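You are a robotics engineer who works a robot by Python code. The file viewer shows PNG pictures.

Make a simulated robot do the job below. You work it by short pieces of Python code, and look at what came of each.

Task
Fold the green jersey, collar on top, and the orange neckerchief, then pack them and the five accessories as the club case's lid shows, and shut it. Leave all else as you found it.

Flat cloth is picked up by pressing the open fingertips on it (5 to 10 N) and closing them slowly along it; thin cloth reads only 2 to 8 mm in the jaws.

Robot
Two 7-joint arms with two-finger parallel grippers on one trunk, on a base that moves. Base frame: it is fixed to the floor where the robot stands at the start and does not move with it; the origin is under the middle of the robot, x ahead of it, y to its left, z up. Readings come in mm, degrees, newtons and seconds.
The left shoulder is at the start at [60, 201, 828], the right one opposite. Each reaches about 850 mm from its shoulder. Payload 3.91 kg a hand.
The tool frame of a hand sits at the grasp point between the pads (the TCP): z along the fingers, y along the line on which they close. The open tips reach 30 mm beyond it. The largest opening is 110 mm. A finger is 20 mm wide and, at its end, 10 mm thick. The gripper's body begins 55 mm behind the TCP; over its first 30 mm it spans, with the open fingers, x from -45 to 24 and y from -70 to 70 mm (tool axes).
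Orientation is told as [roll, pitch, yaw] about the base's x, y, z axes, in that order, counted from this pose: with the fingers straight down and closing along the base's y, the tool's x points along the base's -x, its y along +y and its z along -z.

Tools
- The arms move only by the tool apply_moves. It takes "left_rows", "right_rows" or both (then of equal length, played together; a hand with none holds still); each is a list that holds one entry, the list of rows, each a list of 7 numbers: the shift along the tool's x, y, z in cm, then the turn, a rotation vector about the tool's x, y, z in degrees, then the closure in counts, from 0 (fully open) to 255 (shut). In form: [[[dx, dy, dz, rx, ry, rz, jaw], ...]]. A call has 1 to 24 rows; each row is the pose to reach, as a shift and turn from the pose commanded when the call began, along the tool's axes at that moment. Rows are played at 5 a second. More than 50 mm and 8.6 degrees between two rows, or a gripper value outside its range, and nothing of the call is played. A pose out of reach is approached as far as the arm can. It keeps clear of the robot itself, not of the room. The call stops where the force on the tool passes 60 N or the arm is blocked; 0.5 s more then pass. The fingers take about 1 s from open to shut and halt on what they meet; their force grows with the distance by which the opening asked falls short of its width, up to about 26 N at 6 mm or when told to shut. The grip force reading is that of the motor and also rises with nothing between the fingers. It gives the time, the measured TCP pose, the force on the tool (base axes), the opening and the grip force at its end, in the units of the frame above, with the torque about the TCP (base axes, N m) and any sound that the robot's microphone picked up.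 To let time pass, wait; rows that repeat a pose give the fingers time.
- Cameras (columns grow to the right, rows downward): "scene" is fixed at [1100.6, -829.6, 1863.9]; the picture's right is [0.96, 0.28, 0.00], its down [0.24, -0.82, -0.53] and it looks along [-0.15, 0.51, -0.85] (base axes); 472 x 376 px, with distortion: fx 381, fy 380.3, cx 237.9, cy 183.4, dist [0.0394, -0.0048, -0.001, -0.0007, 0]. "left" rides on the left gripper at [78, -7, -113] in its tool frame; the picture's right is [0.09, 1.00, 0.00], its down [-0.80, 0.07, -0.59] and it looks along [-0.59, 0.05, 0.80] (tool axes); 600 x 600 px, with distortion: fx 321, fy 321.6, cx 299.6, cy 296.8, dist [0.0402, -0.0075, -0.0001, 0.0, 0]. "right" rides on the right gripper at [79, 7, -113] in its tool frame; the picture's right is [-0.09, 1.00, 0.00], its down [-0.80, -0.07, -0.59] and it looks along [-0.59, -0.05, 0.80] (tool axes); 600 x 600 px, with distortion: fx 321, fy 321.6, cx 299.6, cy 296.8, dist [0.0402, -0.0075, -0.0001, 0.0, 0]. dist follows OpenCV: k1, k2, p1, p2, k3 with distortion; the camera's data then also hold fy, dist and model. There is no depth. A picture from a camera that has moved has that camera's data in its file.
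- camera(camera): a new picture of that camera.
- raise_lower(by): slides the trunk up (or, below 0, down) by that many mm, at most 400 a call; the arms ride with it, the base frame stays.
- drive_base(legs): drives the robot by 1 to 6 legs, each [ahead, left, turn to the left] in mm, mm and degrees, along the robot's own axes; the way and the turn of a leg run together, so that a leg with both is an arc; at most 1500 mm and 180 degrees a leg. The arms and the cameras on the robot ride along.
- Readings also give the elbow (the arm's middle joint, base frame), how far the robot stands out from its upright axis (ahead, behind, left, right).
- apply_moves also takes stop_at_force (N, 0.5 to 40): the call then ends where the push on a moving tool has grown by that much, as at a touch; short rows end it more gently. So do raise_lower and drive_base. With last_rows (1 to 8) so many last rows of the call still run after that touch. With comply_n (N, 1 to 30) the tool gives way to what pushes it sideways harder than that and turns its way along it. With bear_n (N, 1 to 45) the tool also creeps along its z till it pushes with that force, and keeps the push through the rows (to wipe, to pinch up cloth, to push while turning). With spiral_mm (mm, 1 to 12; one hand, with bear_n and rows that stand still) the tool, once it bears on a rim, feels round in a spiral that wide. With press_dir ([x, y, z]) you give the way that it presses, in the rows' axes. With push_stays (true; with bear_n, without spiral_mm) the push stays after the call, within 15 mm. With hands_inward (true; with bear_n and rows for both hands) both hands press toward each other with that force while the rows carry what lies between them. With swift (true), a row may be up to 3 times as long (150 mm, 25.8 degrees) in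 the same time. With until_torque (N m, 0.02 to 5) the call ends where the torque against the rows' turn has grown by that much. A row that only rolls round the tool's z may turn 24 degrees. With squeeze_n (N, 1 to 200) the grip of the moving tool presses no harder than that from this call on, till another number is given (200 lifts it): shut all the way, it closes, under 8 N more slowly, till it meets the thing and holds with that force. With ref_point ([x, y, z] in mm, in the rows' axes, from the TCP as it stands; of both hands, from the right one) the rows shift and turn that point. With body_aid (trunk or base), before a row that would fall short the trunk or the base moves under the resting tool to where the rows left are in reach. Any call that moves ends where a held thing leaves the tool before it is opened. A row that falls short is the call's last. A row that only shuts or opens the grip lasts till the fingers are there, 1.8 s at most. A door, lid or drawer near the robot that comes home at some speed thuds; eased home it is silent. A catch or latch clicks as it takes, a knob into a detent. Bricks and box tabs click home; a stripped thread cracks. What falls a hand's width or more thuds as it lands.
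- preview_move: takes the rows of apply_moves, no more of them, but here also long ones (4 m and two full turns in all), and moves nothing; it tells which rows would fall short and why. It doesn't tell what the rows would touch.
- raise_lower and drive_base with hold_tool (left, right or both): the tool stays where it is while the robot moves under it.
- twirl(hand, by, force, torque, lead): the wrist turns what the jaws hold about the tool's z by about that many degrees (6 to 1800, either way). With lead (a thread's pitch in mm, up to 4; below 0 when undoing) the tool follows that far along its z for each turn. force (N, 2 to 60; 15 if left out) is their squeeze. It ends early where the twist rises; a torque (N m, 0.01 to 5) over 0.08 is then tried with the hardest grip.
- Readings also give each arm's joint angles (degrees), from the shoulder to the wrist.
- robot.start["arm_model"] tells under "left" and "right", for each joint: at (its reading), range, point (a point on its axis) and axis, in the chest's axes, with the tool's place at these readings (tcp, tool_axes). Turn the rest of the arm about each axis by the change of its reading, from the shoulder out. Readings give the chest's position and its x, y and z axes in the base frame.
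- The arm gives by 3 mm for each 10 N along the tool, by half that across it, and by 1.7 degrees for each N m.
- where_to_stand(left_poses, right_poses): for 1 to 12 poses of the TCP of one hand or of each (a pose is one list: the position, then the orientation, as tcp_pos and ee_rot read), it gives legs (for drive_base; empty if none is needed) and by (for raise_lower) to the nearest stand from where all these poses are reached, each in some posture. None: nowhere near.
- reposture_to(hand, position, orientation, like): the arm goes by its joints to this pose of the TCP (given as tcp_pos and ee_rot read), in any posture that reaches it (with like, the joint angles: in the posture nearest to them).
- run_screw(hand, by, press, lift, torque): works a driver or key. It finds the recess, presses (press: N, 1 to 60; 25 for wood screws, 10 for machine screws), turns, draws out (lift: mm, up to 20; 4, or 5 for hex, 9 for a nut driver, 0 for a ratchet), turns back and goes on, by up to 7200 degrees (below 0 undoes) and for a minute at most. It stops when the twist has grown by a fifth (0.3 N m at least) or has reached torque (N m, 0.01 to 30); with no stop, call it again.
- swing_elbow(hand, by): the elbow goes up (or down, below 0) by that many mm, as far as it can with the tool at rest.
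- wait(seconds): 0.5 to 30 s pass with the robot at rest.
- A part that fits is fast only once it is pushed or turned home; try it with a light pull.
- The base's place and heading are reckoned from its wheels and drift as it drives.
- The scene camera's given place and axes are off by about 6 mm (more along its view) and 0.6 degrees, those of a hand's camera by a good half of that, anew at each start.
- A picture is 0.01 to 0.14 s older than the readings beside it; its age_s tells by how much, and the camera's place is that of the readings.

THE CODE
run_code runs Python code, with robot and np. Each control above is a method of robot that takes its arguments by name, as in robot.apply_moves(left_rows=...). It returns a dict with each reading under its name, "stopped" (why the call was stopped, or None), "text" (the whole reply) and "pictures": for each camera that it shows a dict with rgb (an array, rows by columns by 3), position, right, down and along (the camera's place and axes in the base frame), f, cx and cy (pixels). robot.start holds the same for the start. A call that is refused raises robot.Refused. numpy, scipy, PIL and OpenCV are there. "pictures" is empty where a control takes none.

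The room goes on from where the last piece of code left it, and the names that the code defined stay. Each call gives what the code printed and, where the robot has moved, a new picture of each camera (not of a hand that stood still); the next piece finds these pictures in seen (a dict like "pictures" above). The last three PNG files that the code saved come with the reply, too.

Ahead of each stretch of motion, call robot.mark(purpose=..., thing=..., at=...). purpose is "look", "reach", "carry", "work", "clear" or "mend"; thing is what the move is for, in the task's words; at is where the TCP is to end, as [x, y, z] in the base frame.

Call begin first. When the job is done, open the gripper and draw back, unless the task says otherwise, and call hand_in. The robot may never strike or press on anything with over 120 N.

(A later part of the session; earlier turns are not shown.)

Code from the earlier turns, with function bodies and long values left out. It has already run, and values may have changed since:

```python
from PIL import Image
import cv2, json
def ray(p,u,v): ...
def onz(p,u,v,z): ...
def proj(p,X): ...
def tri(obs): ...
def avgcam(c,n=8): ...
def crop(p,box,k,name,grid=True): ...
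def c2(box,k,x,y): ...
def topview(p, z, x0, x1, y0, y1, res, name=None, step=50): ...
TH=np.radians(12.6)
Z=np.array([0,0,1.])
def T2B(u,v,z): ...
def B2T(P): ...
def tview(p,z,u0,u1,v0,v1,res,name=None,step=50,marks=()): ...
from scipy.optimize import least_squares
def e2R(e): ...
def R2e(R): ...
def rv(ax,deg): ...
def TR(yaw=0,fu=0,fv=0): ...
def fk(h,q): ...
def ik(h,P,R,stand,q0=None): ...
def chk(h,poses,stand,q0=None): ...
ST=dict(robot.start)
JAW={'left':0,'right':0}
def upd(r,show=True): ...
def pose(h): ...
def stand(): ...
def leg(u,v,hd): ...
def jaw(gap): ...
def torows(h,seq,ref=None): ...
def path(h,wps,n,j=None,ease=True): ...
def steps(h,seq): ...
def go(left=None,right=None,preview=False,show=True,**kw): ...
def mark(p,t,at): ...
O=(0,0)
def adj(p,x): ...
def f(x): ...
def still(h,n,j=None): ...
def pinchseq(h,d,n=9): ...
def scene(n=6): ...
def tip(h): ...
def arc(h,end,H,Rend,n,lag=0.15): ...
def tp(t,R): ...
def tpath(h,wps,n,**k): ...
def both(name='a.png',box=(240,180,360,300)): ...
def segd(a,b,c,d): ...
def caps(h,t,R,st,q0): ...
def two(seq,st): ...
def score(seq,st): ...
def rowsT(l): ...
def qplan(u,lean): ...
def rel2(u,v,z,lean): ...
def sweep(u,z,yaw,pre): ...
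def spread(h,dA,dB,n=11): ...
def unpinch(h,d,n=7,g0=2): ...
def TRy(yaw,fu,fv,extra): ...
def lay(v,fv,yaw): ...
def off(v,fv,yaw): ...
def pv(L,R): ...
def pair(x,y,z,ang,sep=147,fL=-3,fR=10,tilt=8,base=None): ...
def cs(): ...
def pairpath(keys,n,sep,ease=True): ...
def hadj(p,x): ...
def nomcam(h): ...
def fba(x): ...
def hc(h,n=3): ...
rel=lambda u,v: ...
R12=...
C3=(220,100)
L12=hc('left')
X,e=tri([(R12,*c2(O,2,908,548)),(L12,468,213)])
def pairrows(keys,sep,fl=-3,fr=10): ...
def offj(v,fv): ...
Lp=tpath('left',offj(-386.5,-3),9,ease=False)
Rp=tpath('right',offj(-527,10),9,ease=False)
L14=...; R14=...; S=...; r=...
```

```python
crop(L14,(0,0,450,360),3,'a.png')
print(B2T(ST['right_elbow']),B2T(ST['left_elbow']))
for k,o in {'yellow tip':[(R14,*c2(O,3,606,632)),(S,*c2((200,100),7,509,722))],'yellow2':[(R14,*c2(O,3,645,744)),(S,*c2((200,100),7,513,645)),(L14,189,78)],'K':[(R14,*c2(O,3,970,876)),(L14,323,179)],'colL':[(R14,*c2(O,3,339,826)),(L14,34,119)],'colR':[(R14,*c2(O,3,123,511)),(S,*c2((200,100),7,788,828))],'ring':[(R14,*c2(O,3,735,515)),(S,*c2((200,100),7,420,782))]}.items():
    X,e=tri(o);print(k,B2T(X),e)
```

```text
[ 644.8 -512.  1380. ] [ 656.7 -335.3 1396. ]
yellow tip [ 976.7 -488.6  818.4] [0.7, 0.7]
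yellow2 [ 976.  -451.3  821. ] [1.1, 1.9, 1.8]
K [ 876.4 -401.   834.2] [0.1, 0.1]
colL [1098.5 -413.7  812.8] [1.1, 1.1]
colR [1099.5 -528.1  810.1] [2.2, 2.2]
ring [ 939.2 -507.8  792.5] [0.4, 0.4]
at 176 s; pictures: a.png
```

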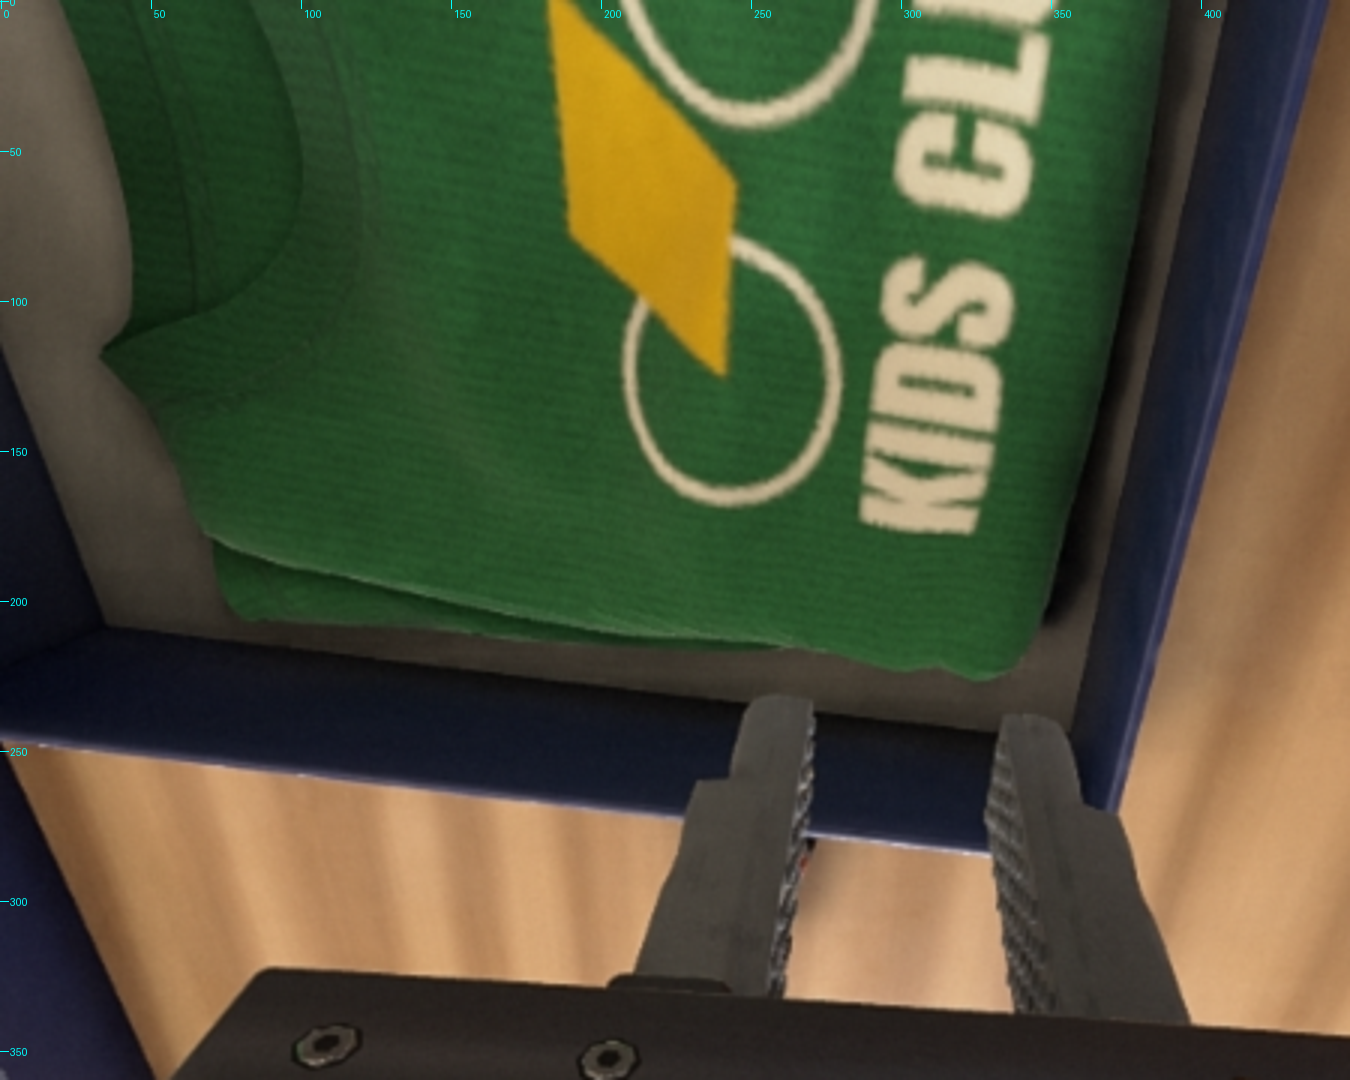

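```python
mark('reach','orange neckerchief',(625,-435,880))
upd(robot.drive_base(legs=[leg(230,-420,0)]),False);s=stand();print(s)
Rt=TR(90,0,18);Pt=T2B(*tp((550,-640,885),Rt))
qn,e,pts=ik('right',Pt,Rt,s,[-5,45,5,125,-50,20,-20]);print(qn,e,pts[3])
q0=np.array(ST['right_joint angles']);Rc=rv(Z,np.degrees(TH)+s[2]);c=T2B(s[0],s[1],s[3])
for a in np.linspace(0,1,7):
    p,Rr,_=fk('right',q0+(qn-q0)*a);print(B2T(Rc@(p+Rr[:,2]*30)+c),R2e(Rc@Rr))
print(pv(None,[((550,-640,885),Rt),((550,-640,812),Rt),((560,-660,920),Rt),((600,-800,950),TR(30,10,5))]))
```

```text
(np.float64(224.91424865264534), np.float64(-418.54340366683124), np.float64(0.09999999999999964), 1109.0)
[ 29.9  24.6  13.3 128.8 -16.3  27.5 -93.2] 0.006723232362691191 [ 406.1 -790.5 1374.1]
[ 666.6 -493.1  936.5] [ -4.1  -9.7 102.8]
[ 701.6 -494.9  914.5] [-15.1 -19.8 106.6]
[ 726.7 -533.8  902. ] [-24.6 -20.1 105.4]
[ 721.2 -591.9  887.1] [-26.3 -15.  100.5]
[ 679.8 -640.2  872.2] [-20.2  -9.7  96.8]
[ 615.6 -657.5  868. ] [-9.5 -9.6 97.8]
[ 550. -640.  885.] [  0.  -18.  102.6]
every row is in reach
at 178 s; pictures: scene, right, left
```

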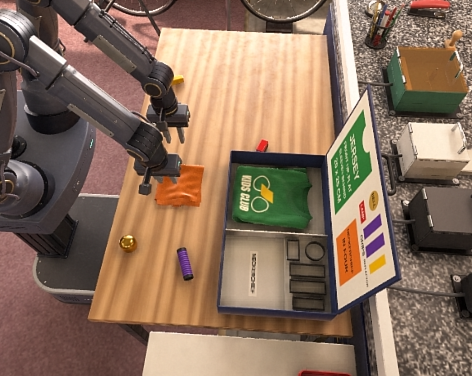

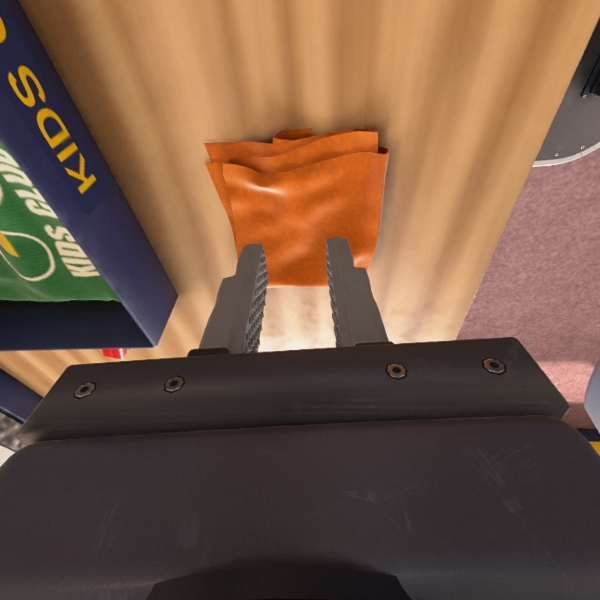

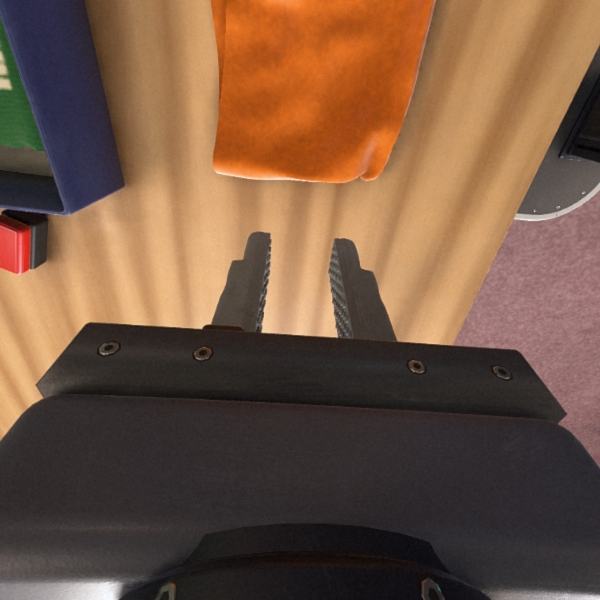

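```python
R15=hc('right');L15=hc('left')
tview(R15,806,550,800,-560,-310,0.3,'a.png')
mark('reach','bell',B2T(Pt))
upd(robot.reposture_to(hand='right',position=[float(x) for x in Pt],orientation=[float(x) for x in R2e(Rt)],like=[float(x) for x in qn]))
R16=hc('right');crop(R16,(180,80,420,320),4,'b.png')
```

```text
t 181.5 stopped None
  left T [ 666.9 -352.7  963.8] rot [-3.9, 2.9, 102.5] F [0.3 0.1 0. ] gap 30.0 gf 0.1 q [-48.5, 44.6, -37.7, 105.8, 12.8, 38.8, 98.3]
  right T [ 549.7 -649.3  913.7] rot [0.1, -18.0, 102.4] F [ 0.   0.  -0.3] gap 29.6 gf 0.1 q [30.0, 24.1, 13.5, 129.3, -16.4, 27.5, -92.8]
at 182 s; pictures: scene, right, a.png, b.png
```

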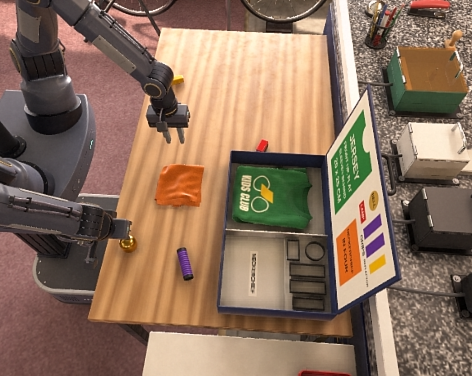

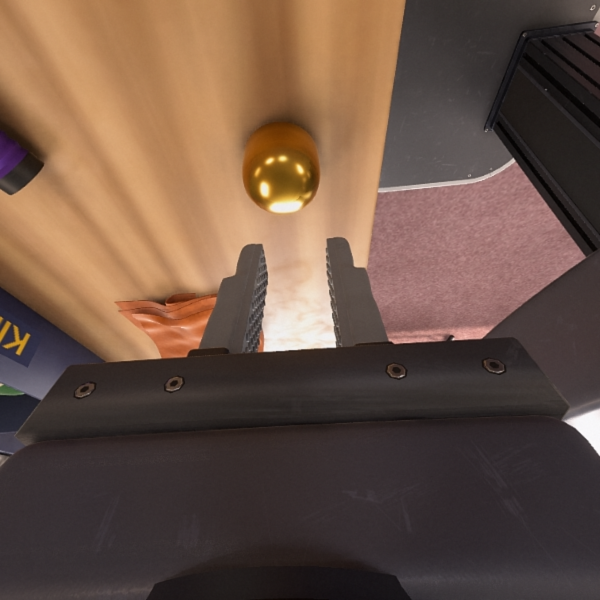

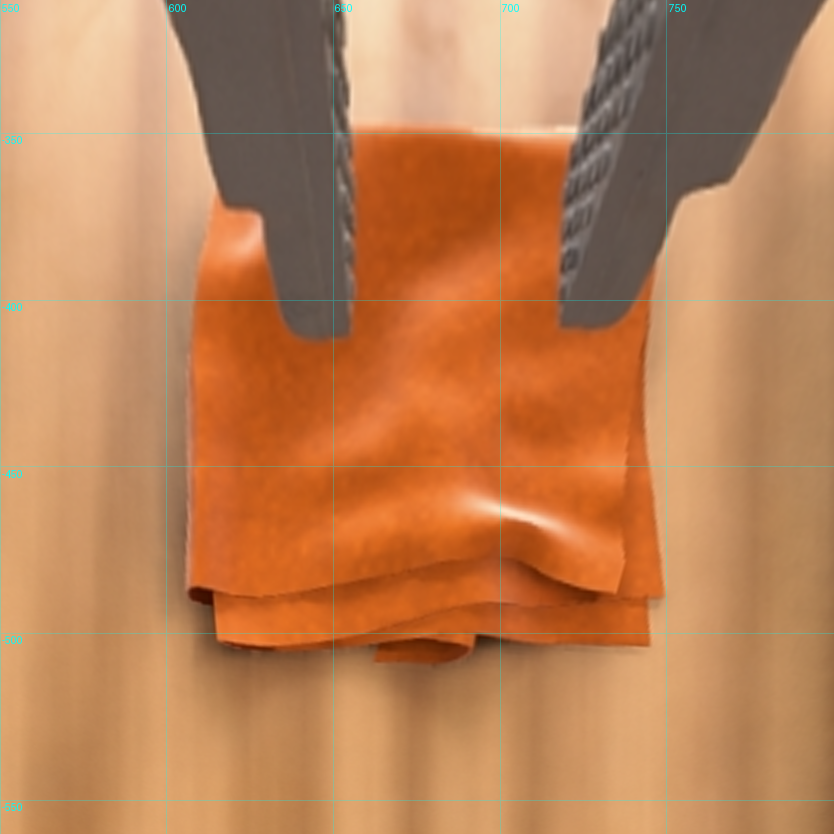

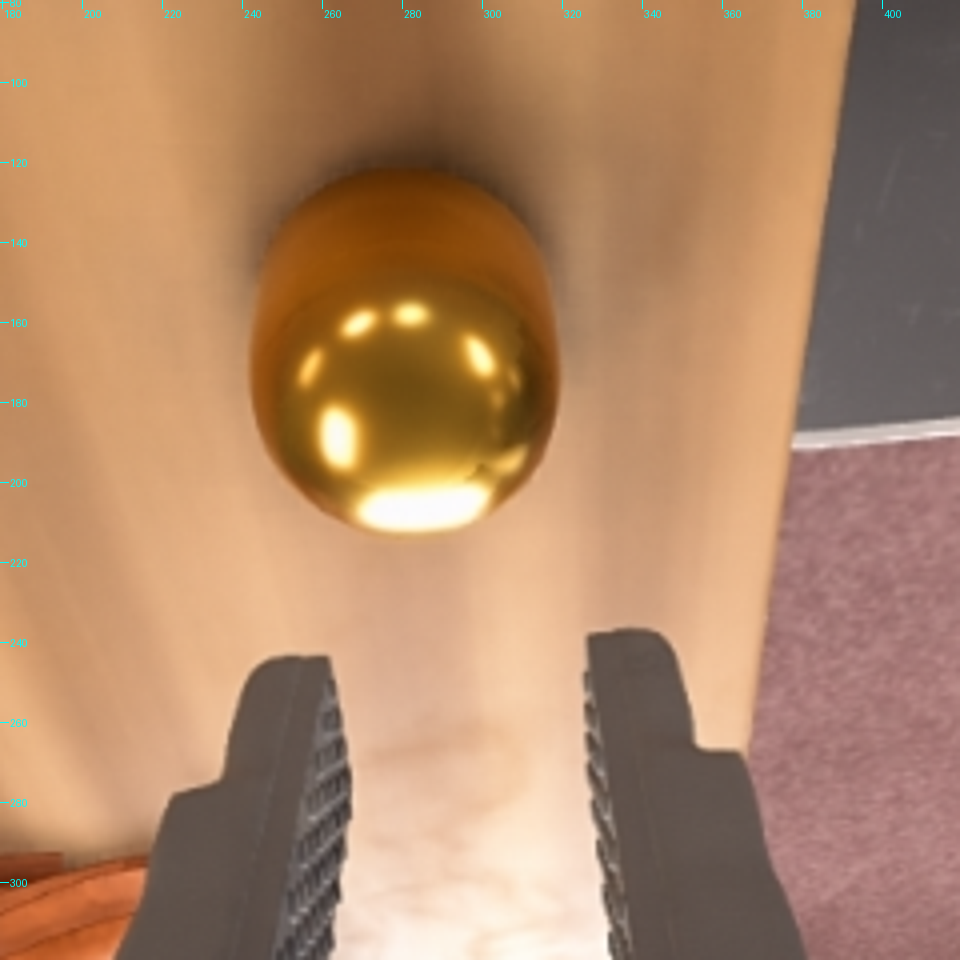

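```python
E=(180,80)
sil=[(395,167),(340,177),(290,212),(262,270),(250,360),(258,430),(290,485),(350,524),(420,533),(490,512),(540,455),(560,380),(555,290),(530,222),(470,178)]
sil=np.array([c2(E,4,*q) for q in sil])
def bellpts(x):
    u,v,r,h1,hd=x;a=np.linspace(0,2*np.pi,48,endpoint=False);P=[]
    for rr,z in [(r-1,0),(r,1),(r,h1)]+[(r*np.cos(t),h1+hd*np.sin(t)) for t in np.linspace(.15,1.5,8)]:
        P+=[T2B(u+rr*np.cos(b),v+rr*np.sin(b),800+z) for b in a]
    return np.array(P)
def fsil(x):
    H=cv2.convexHull(proj(R16,bellpts(x)).astype(np.float32))
    return np.array([cv2.pointPolygonTest(H,(float(a),float(b)),True) for a,b in sil])
r=least_squares(fsil,[555,-645,23,18,14],diff_step=1e-3,x_scale=1);print(r.x,r.fun)
BELL=r.x
S=scene();im=Image.fromarray(S['rgb']).crop((110,225,150,265)).resize((800,800),Image.BICUBIC)
from PIL import ImageDraw
d=ImageDraw.Draw(im);H=cv2.convexHull(proj(S,bellpts(BELL)).astype(np.float32))[:,0];d.polygon([tuple((q-[110,225]+.5)*20) for q in H],outline=(0,255,255));im.save('a.png')
# tray seen earlier from the right hand
crop(R14,(0,0,150,90),8,'b.png');tview(S,826,950,1180,-850,-560,0.25,'c.png',step=20)
```

```text
[ 556.6 -642.    23.6   19.7   17.3] [ 0.8  0.2 -0.1  0.4  0.2 -0.3 -0.7 -0.2  0.4 -0.1  0.8  0.6 -0.4 -1.3 -0.3]
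at 182 s; pictures: a.png, b.png, c.png
```

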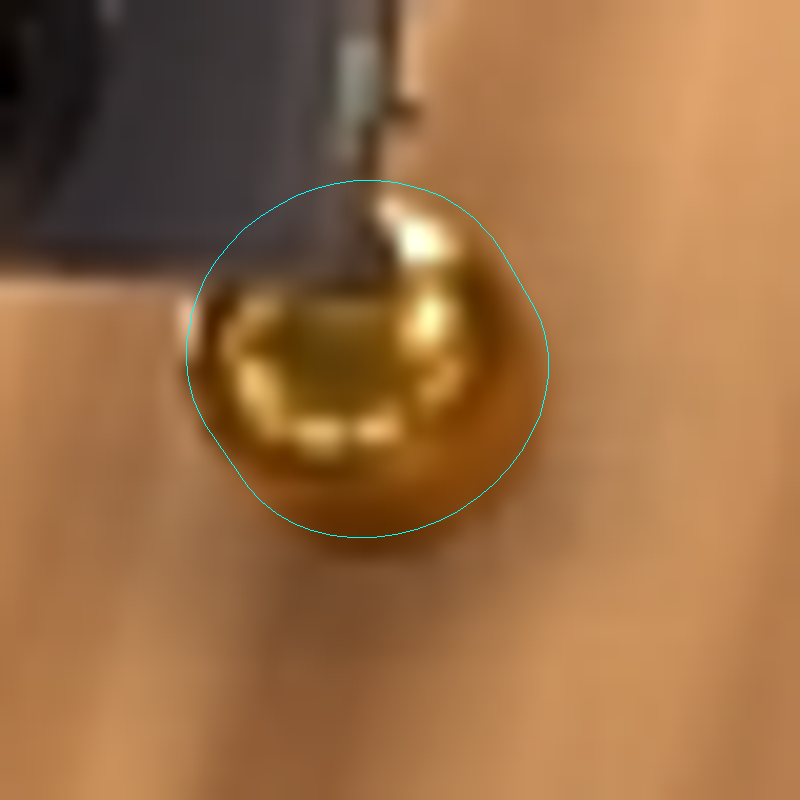

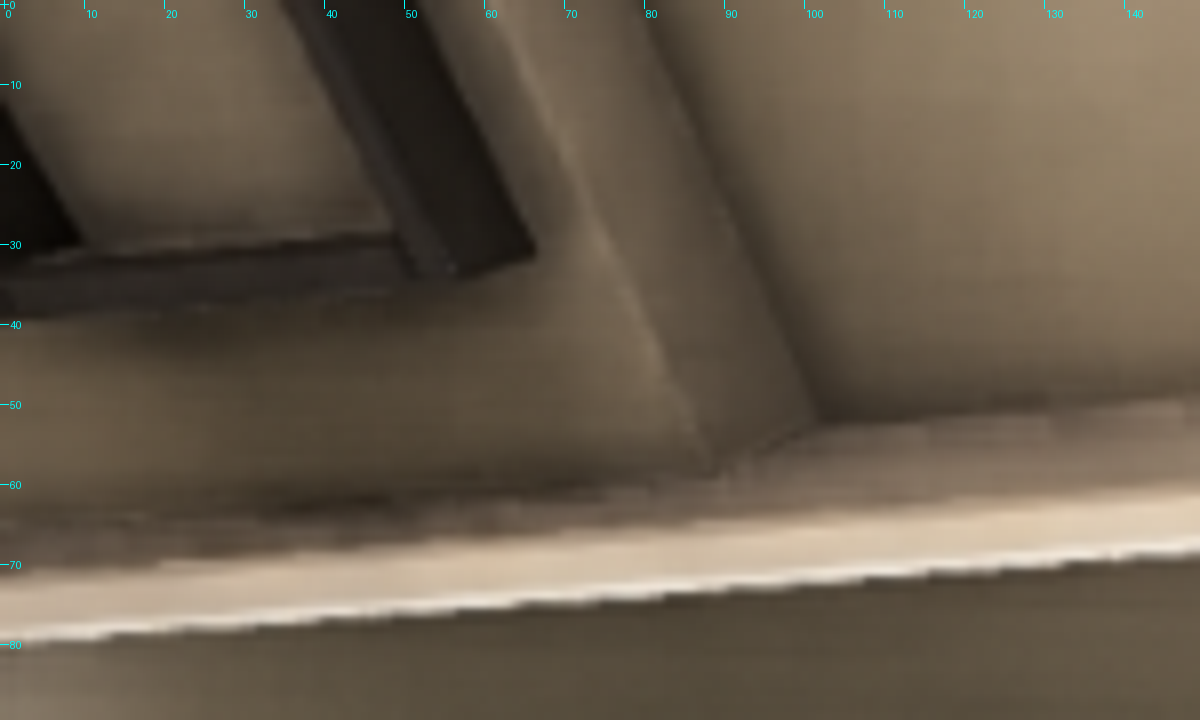

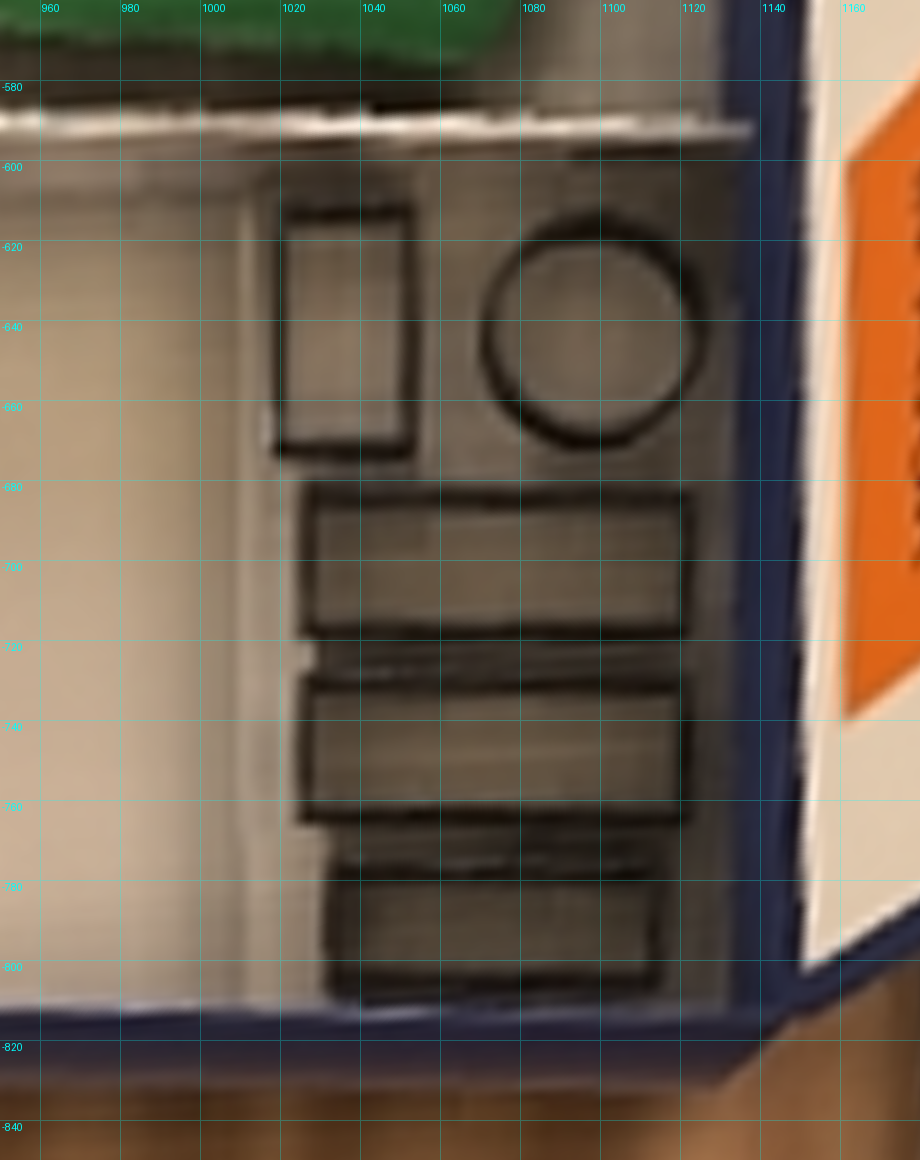

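```python
def vert(p,bot,top,z0):
    B_=onz(p,*bot,z0);zs=np.arange(z0,z0+60,.25);uv=proj(p,[[B_[0],B_[1],z] for z in zs]);i=np.argmin(np.linalg.norm(uv-top,axis=1));return B2T(B_),zs[i],np.linalg.norm(uv[i]-top)
a=vert(R14,(101.5,51.5),(88,58),804.5);print('tray',a);print('rim',vert(R14,(66,31),(56,35),a[1]))
Lp=tpath('left',[((630,-425,870),TR(90,4,0),jaw(45),5),((622,-430,830),TR(90,4,0),jaw(45),8),((622,-430,812),TR(90,4,0),jaw(45),10)],10,ease=False)
Rp=tpath('right',[((556.5,-641,868),Rt,jaw(64),4),((556.6,-641,835),Rt,jaw(64),7),((556.6,-641,813),Rt,jaw(64),10)],10,ease=False)
r=go(Lp,Rp,preview=True)
if 'every row is in reach' in r['text']:
    mark('reach','orange neckerchief',B2T(Lp[-1][0]))
    go(Lp,Rp,show=False)
    go(still('left',5),bear_n=8);print(tip('left'),tip('right'))
    both(box=(180,140,420,380))
```

```text
tray (array([1011. , -595.1,  804.5]), np.float64(822.25), np.float64(0.435142090929125))
rim (array([1016.4, -607.7,  822.2]), np.float64(832.75), np.float64(0.9260760638537586))
steps [(np.float64(27.0), np.float64(0.6)), (np.float64(12.5), np.float64(0.0))]
every row is in reach
t 185.8 stopped None
  left T [ 621.1 -428.9  831.7] rot [-3.9, 0.1, 102.6] F [-1.1  0.7  5.2] gap 44.8 gf 0.8 q [-51.1, 66.2, -28.1, 106.1, 20.8, 21.0, 106.0]
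  right T [ 556.6 -650.5  841.6] rot [0.1, -18.2, 102.9] F [-0.2  0.  -0.2] gap 64.2 gf 0.2 q [28.6, 38.5, 6.9, 126.0, -22.7, 16.1, -91.6]
  > left joints allow a turn about the tool's z of: [350.0, -100.0]
[ 623.1 -429.   801.8] [ 556.5 -641.1  813.1]
at 186 s; pictures: scene, right, left, a.png
```

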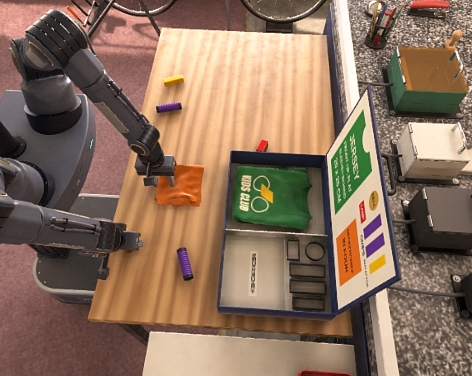

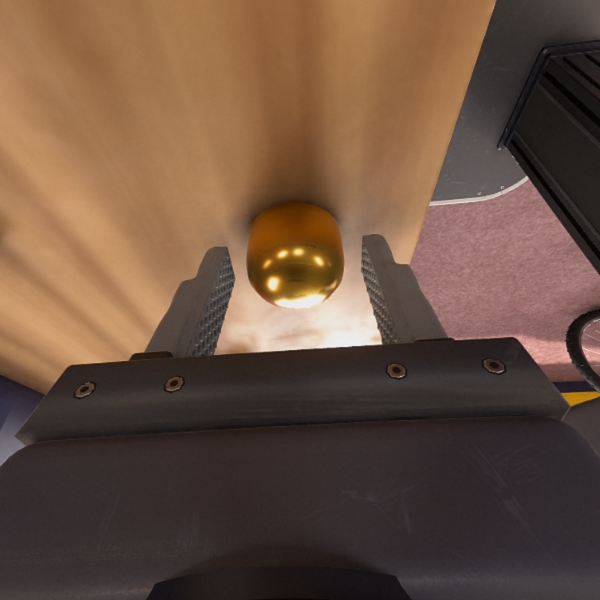

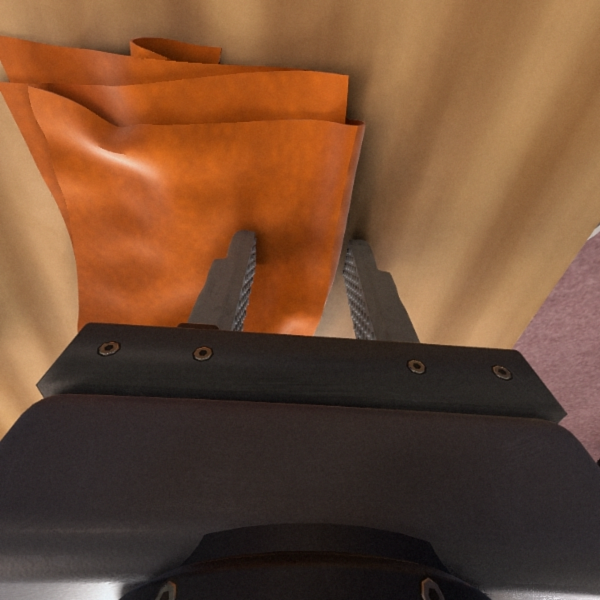

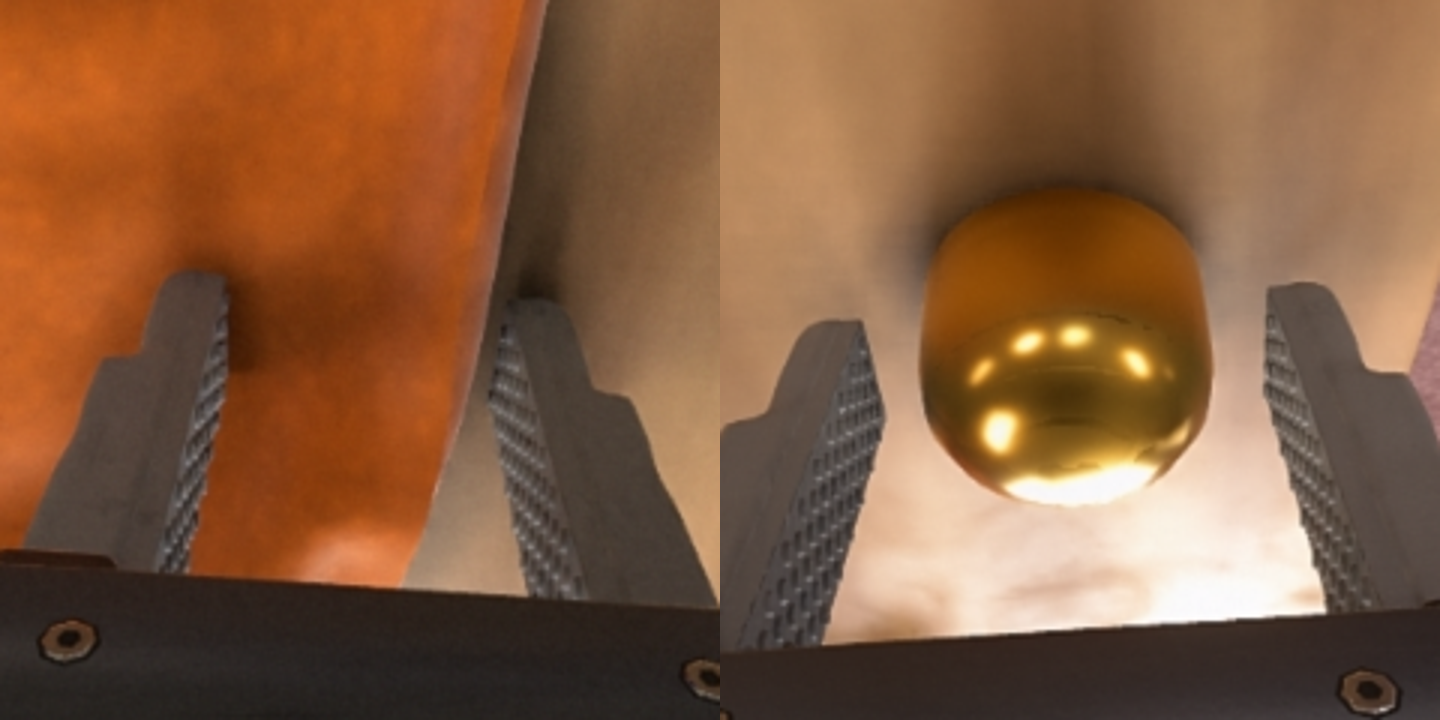

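```python
go(pinchseq('left',(16,0,0),8),bear_n=7,show=False)
mark('reach','bell',B2T(pose('right')[0]))
r=go(right=still('right',1,255));print(tip('left'),tip('right'))
both(box=(160,100,440,380))
```

```text
t 189.5 stopped None
  left T [ 637.3 -430.   831.4] rot [-3.9, -0.1, 102.3] F [-0.6 -1.   5.5] gap 3.0 gf 4.4 q [-50.0, 67.1, -28.8, 102.9, 20.2, 23.2, 105.5]
  right T [ 556.6 -650.6  841.9] rot [-0.2, -18.0, 103.0] F [0.5 1.2 2.1] gap 45.2 gf 26.1 q [28.4, 38.4, 6.8, 126.2, -22.9, 15.7, -91.5]
  > right joints allow a turn about the tool's z of: [350.0, -120.0]
[ 639.3 -429.9  801.5] [ 556.6 -641.3  813.4]
at 190 s; pictures: scene, right, left, a.png
```

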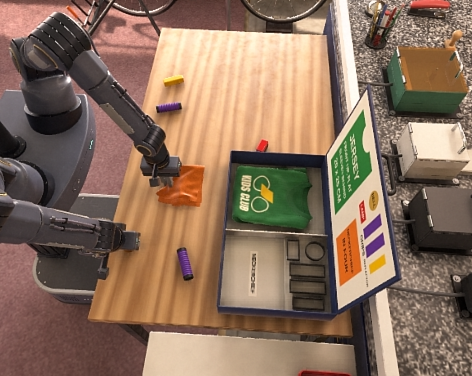

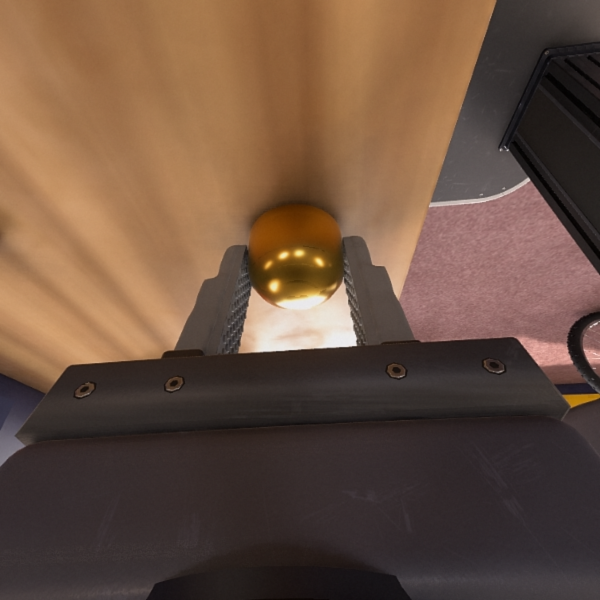

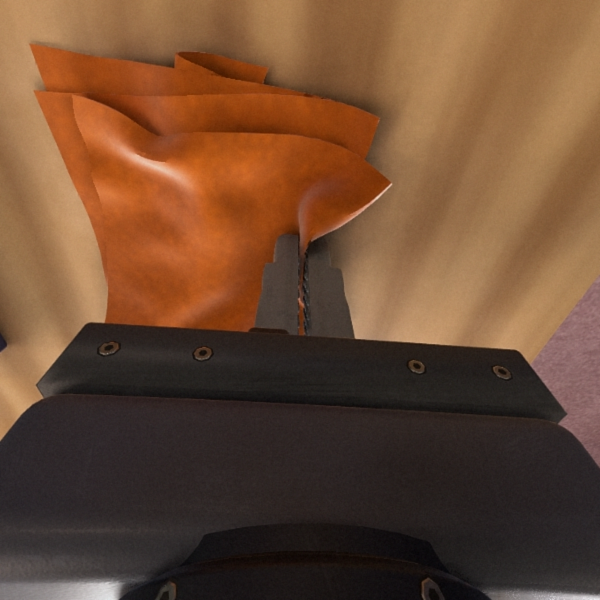

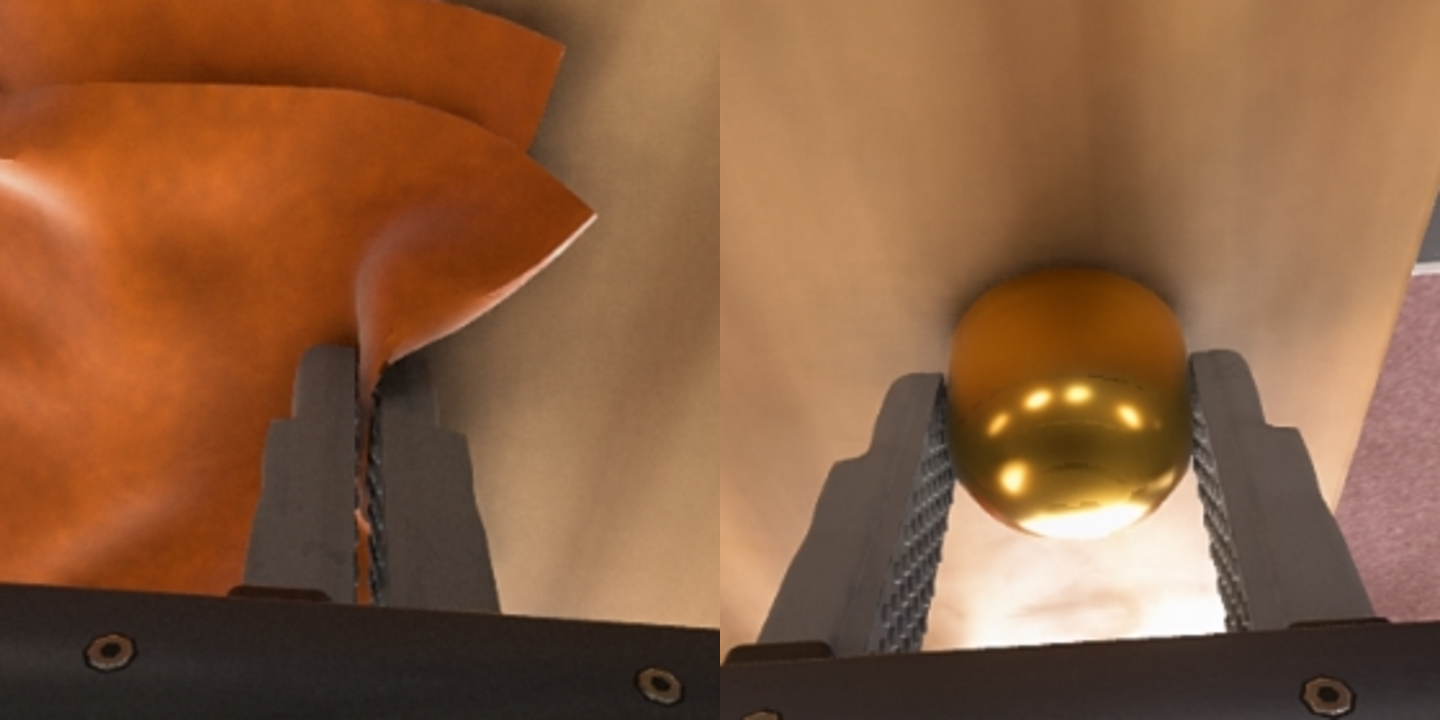

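```python
Pb,Rb=pose('right');BELL_T=Rb.T@(T2B(556.6,-642,800)-Pb);BELL_R=Rb.T.copy();print(BELL_T)
Lp=tpath('left',[((655,-430,860),TR(90,2,0))],5);Rp=tpath('right',[((556,-655,875),)],5)
mark('carry','orange neckerchief',(865,-700,845))
r=go(Lp,Rp);crop(avgcam('left',3),(0,0,500,360),3,'a.png');crop(avgcam('scene',4),(130,130,230,230),10,'b.png')
```

```text
[ 4.8  0.1 42.5]
t 191.0 stopped None
  left T [ 653.9 -428.9  888.4] rot [-2.5, -0.1, 102.8] F [ 0.   0.1 -0.3] gap 2.7 gf 4.5 q [-52.6, 60.8, -33.0, 100.2, 18.2, 34.2, 106.3]
  right T [ 555.7 -664.2  903. ] rot [-0.1, -18.0, 103.0] F [-0.5  0.3 -1.2] gap 45.2 gf 26.1 q [33.3, 26.3, 14.2, 127.2, -17.9, 27.6, -95.0]
  > left joints allow a turn about the tool's z of: [340.0, -100.0]
  > right joints allow a turn about the tool's z of: [340.0, -120.0]
at 191 s; pictures: scene, right, left, a.png, b.png
```

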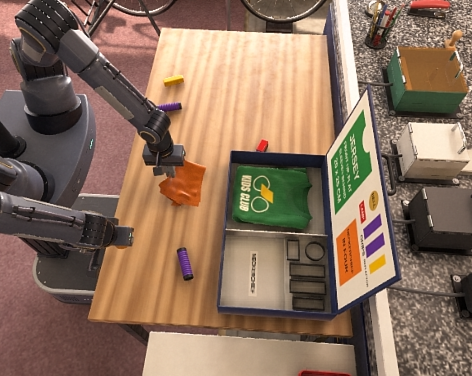

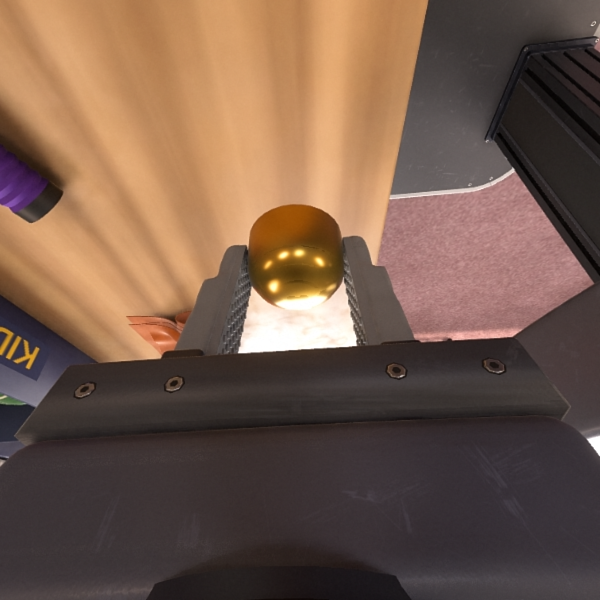

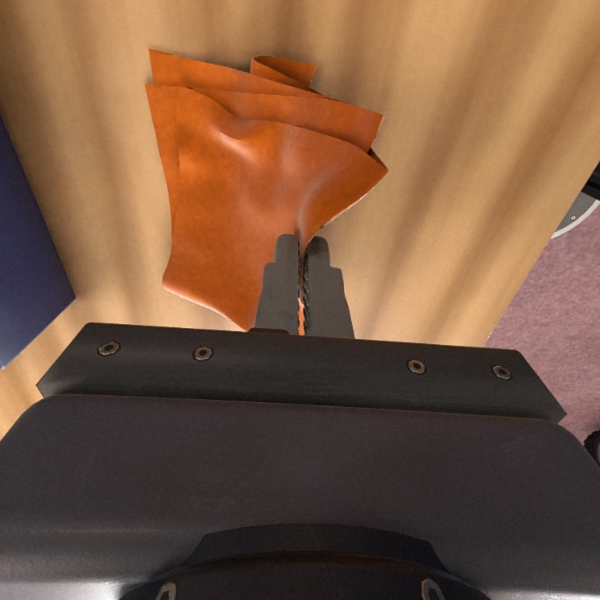

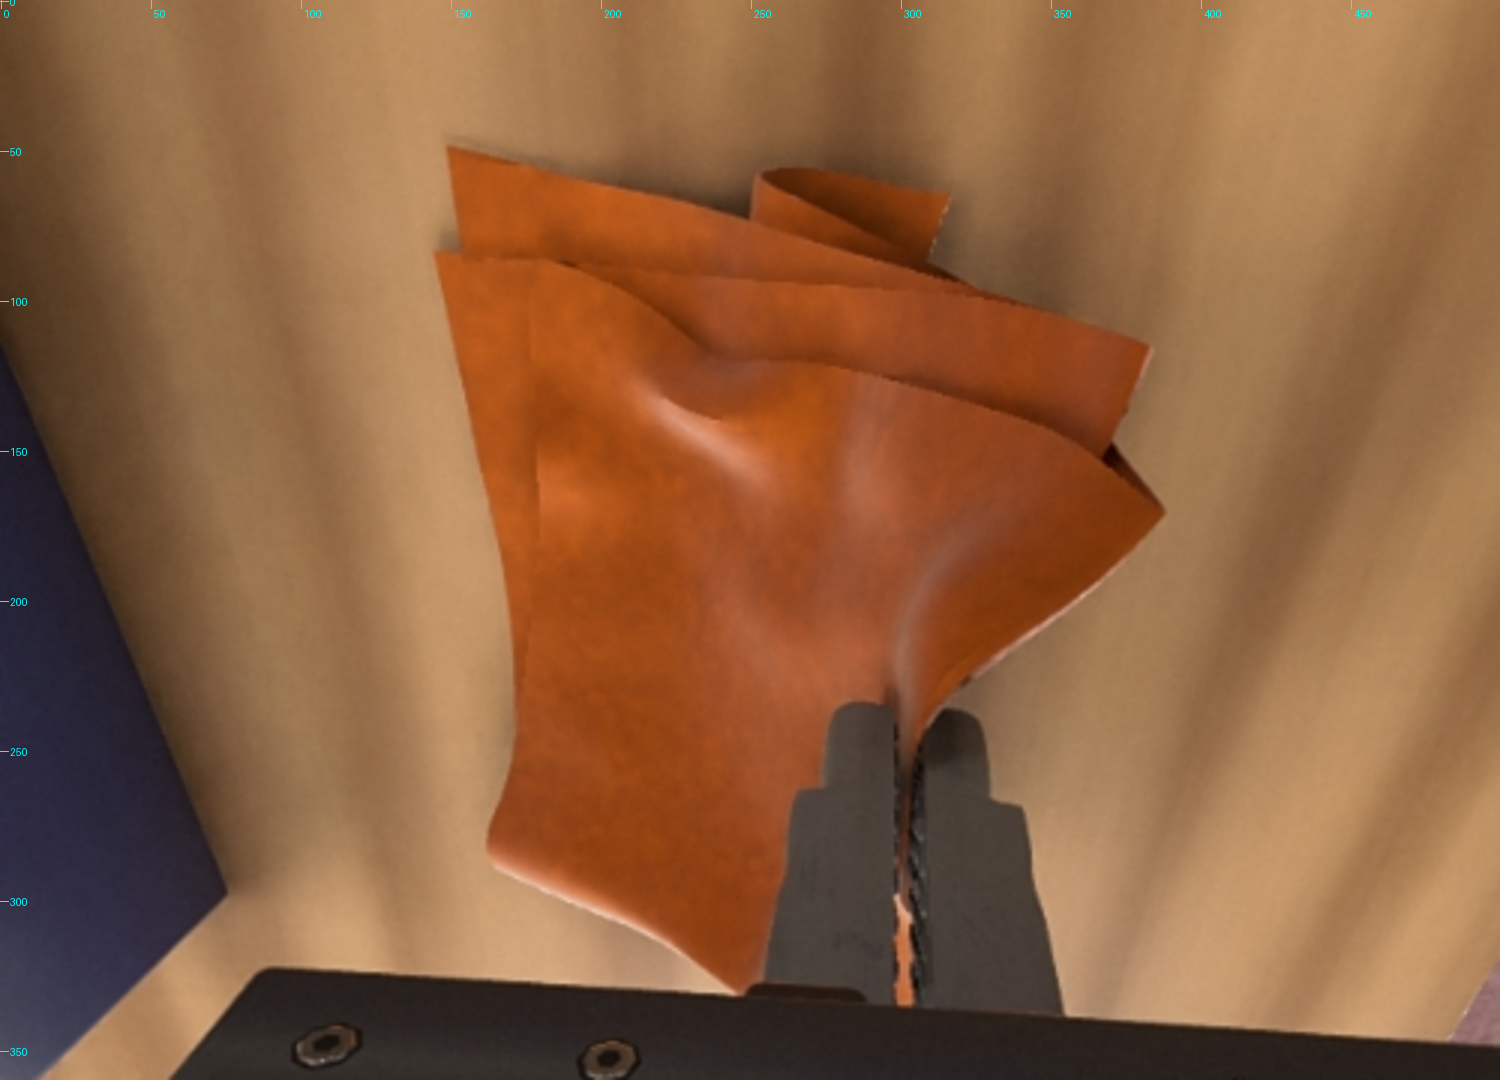

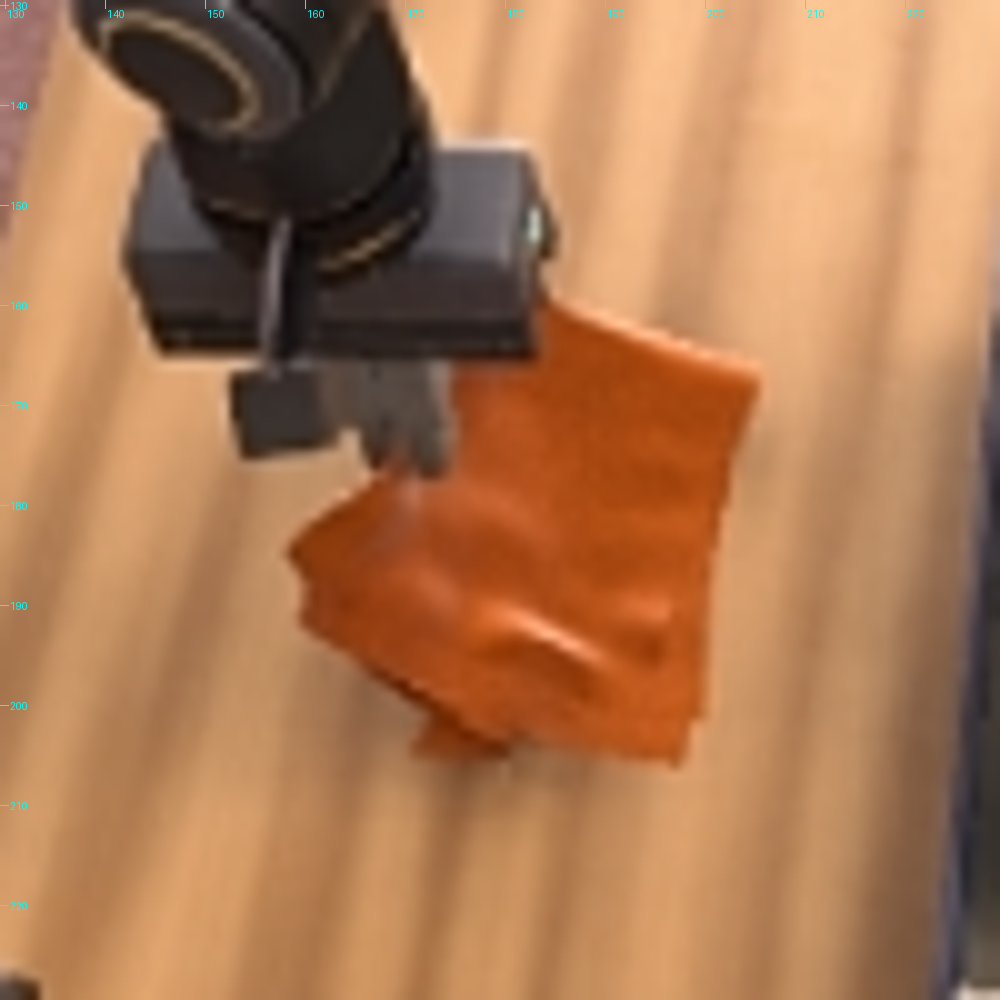

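```python
Rbp=rv(Z,-90)@Rb   # bell upright, fingers leaning toward the lid
Lp=tpath('left',[((660,-440,950),TR(90,0,0)),((690,-520,1025),TR(90,0,0))],14)
Rp=tpath('right',[((565,-740,930),rv(Z,-40)@Rb),((600,-830,945),Rbp)],14)
r=go(Lp,Rp,preview=True)
if 'every row is in reach' in r['text']:
    r=go(Lp,Rp);crop(avgcam('left',3),(100,0,500,360),3,'a.png');crop(avgcam('scene',4),(130,130,230,230),10,'b.png')
```

```text
steps [(np.float64(18.5), np.float64(0.4)), (np.float64(20.1), np.float64(7.1))]
every row is in reach
t 194.8 stopped None
  left T [ 690.4 -519.4 1054.9] rot [0.4, 0.2, 102.9] F [-0.1  0.2  0.1] gap 2.7 gf 5.1 q [-59.3, 56.9, -36.8, 71.7, 14.9, 70.4, 117.5]
  right T [ 590.6 -829.9  973. ] rot [-0.1, -17.8, 13.1] F [-0.7 -0.  -1.1] gap 45.2 gf 26.3 q [32.8, 10.7, -3.6, 120.1, -10.2, 23.3, -31.4]
  > left joints allow a turn about the tool's z of: [330.0, -70.0]
  > right joints allow a turn about the tool's z of: [270.0, -190.0]
at 195 s; pictures: scene, right, left, a.png, b.png
```

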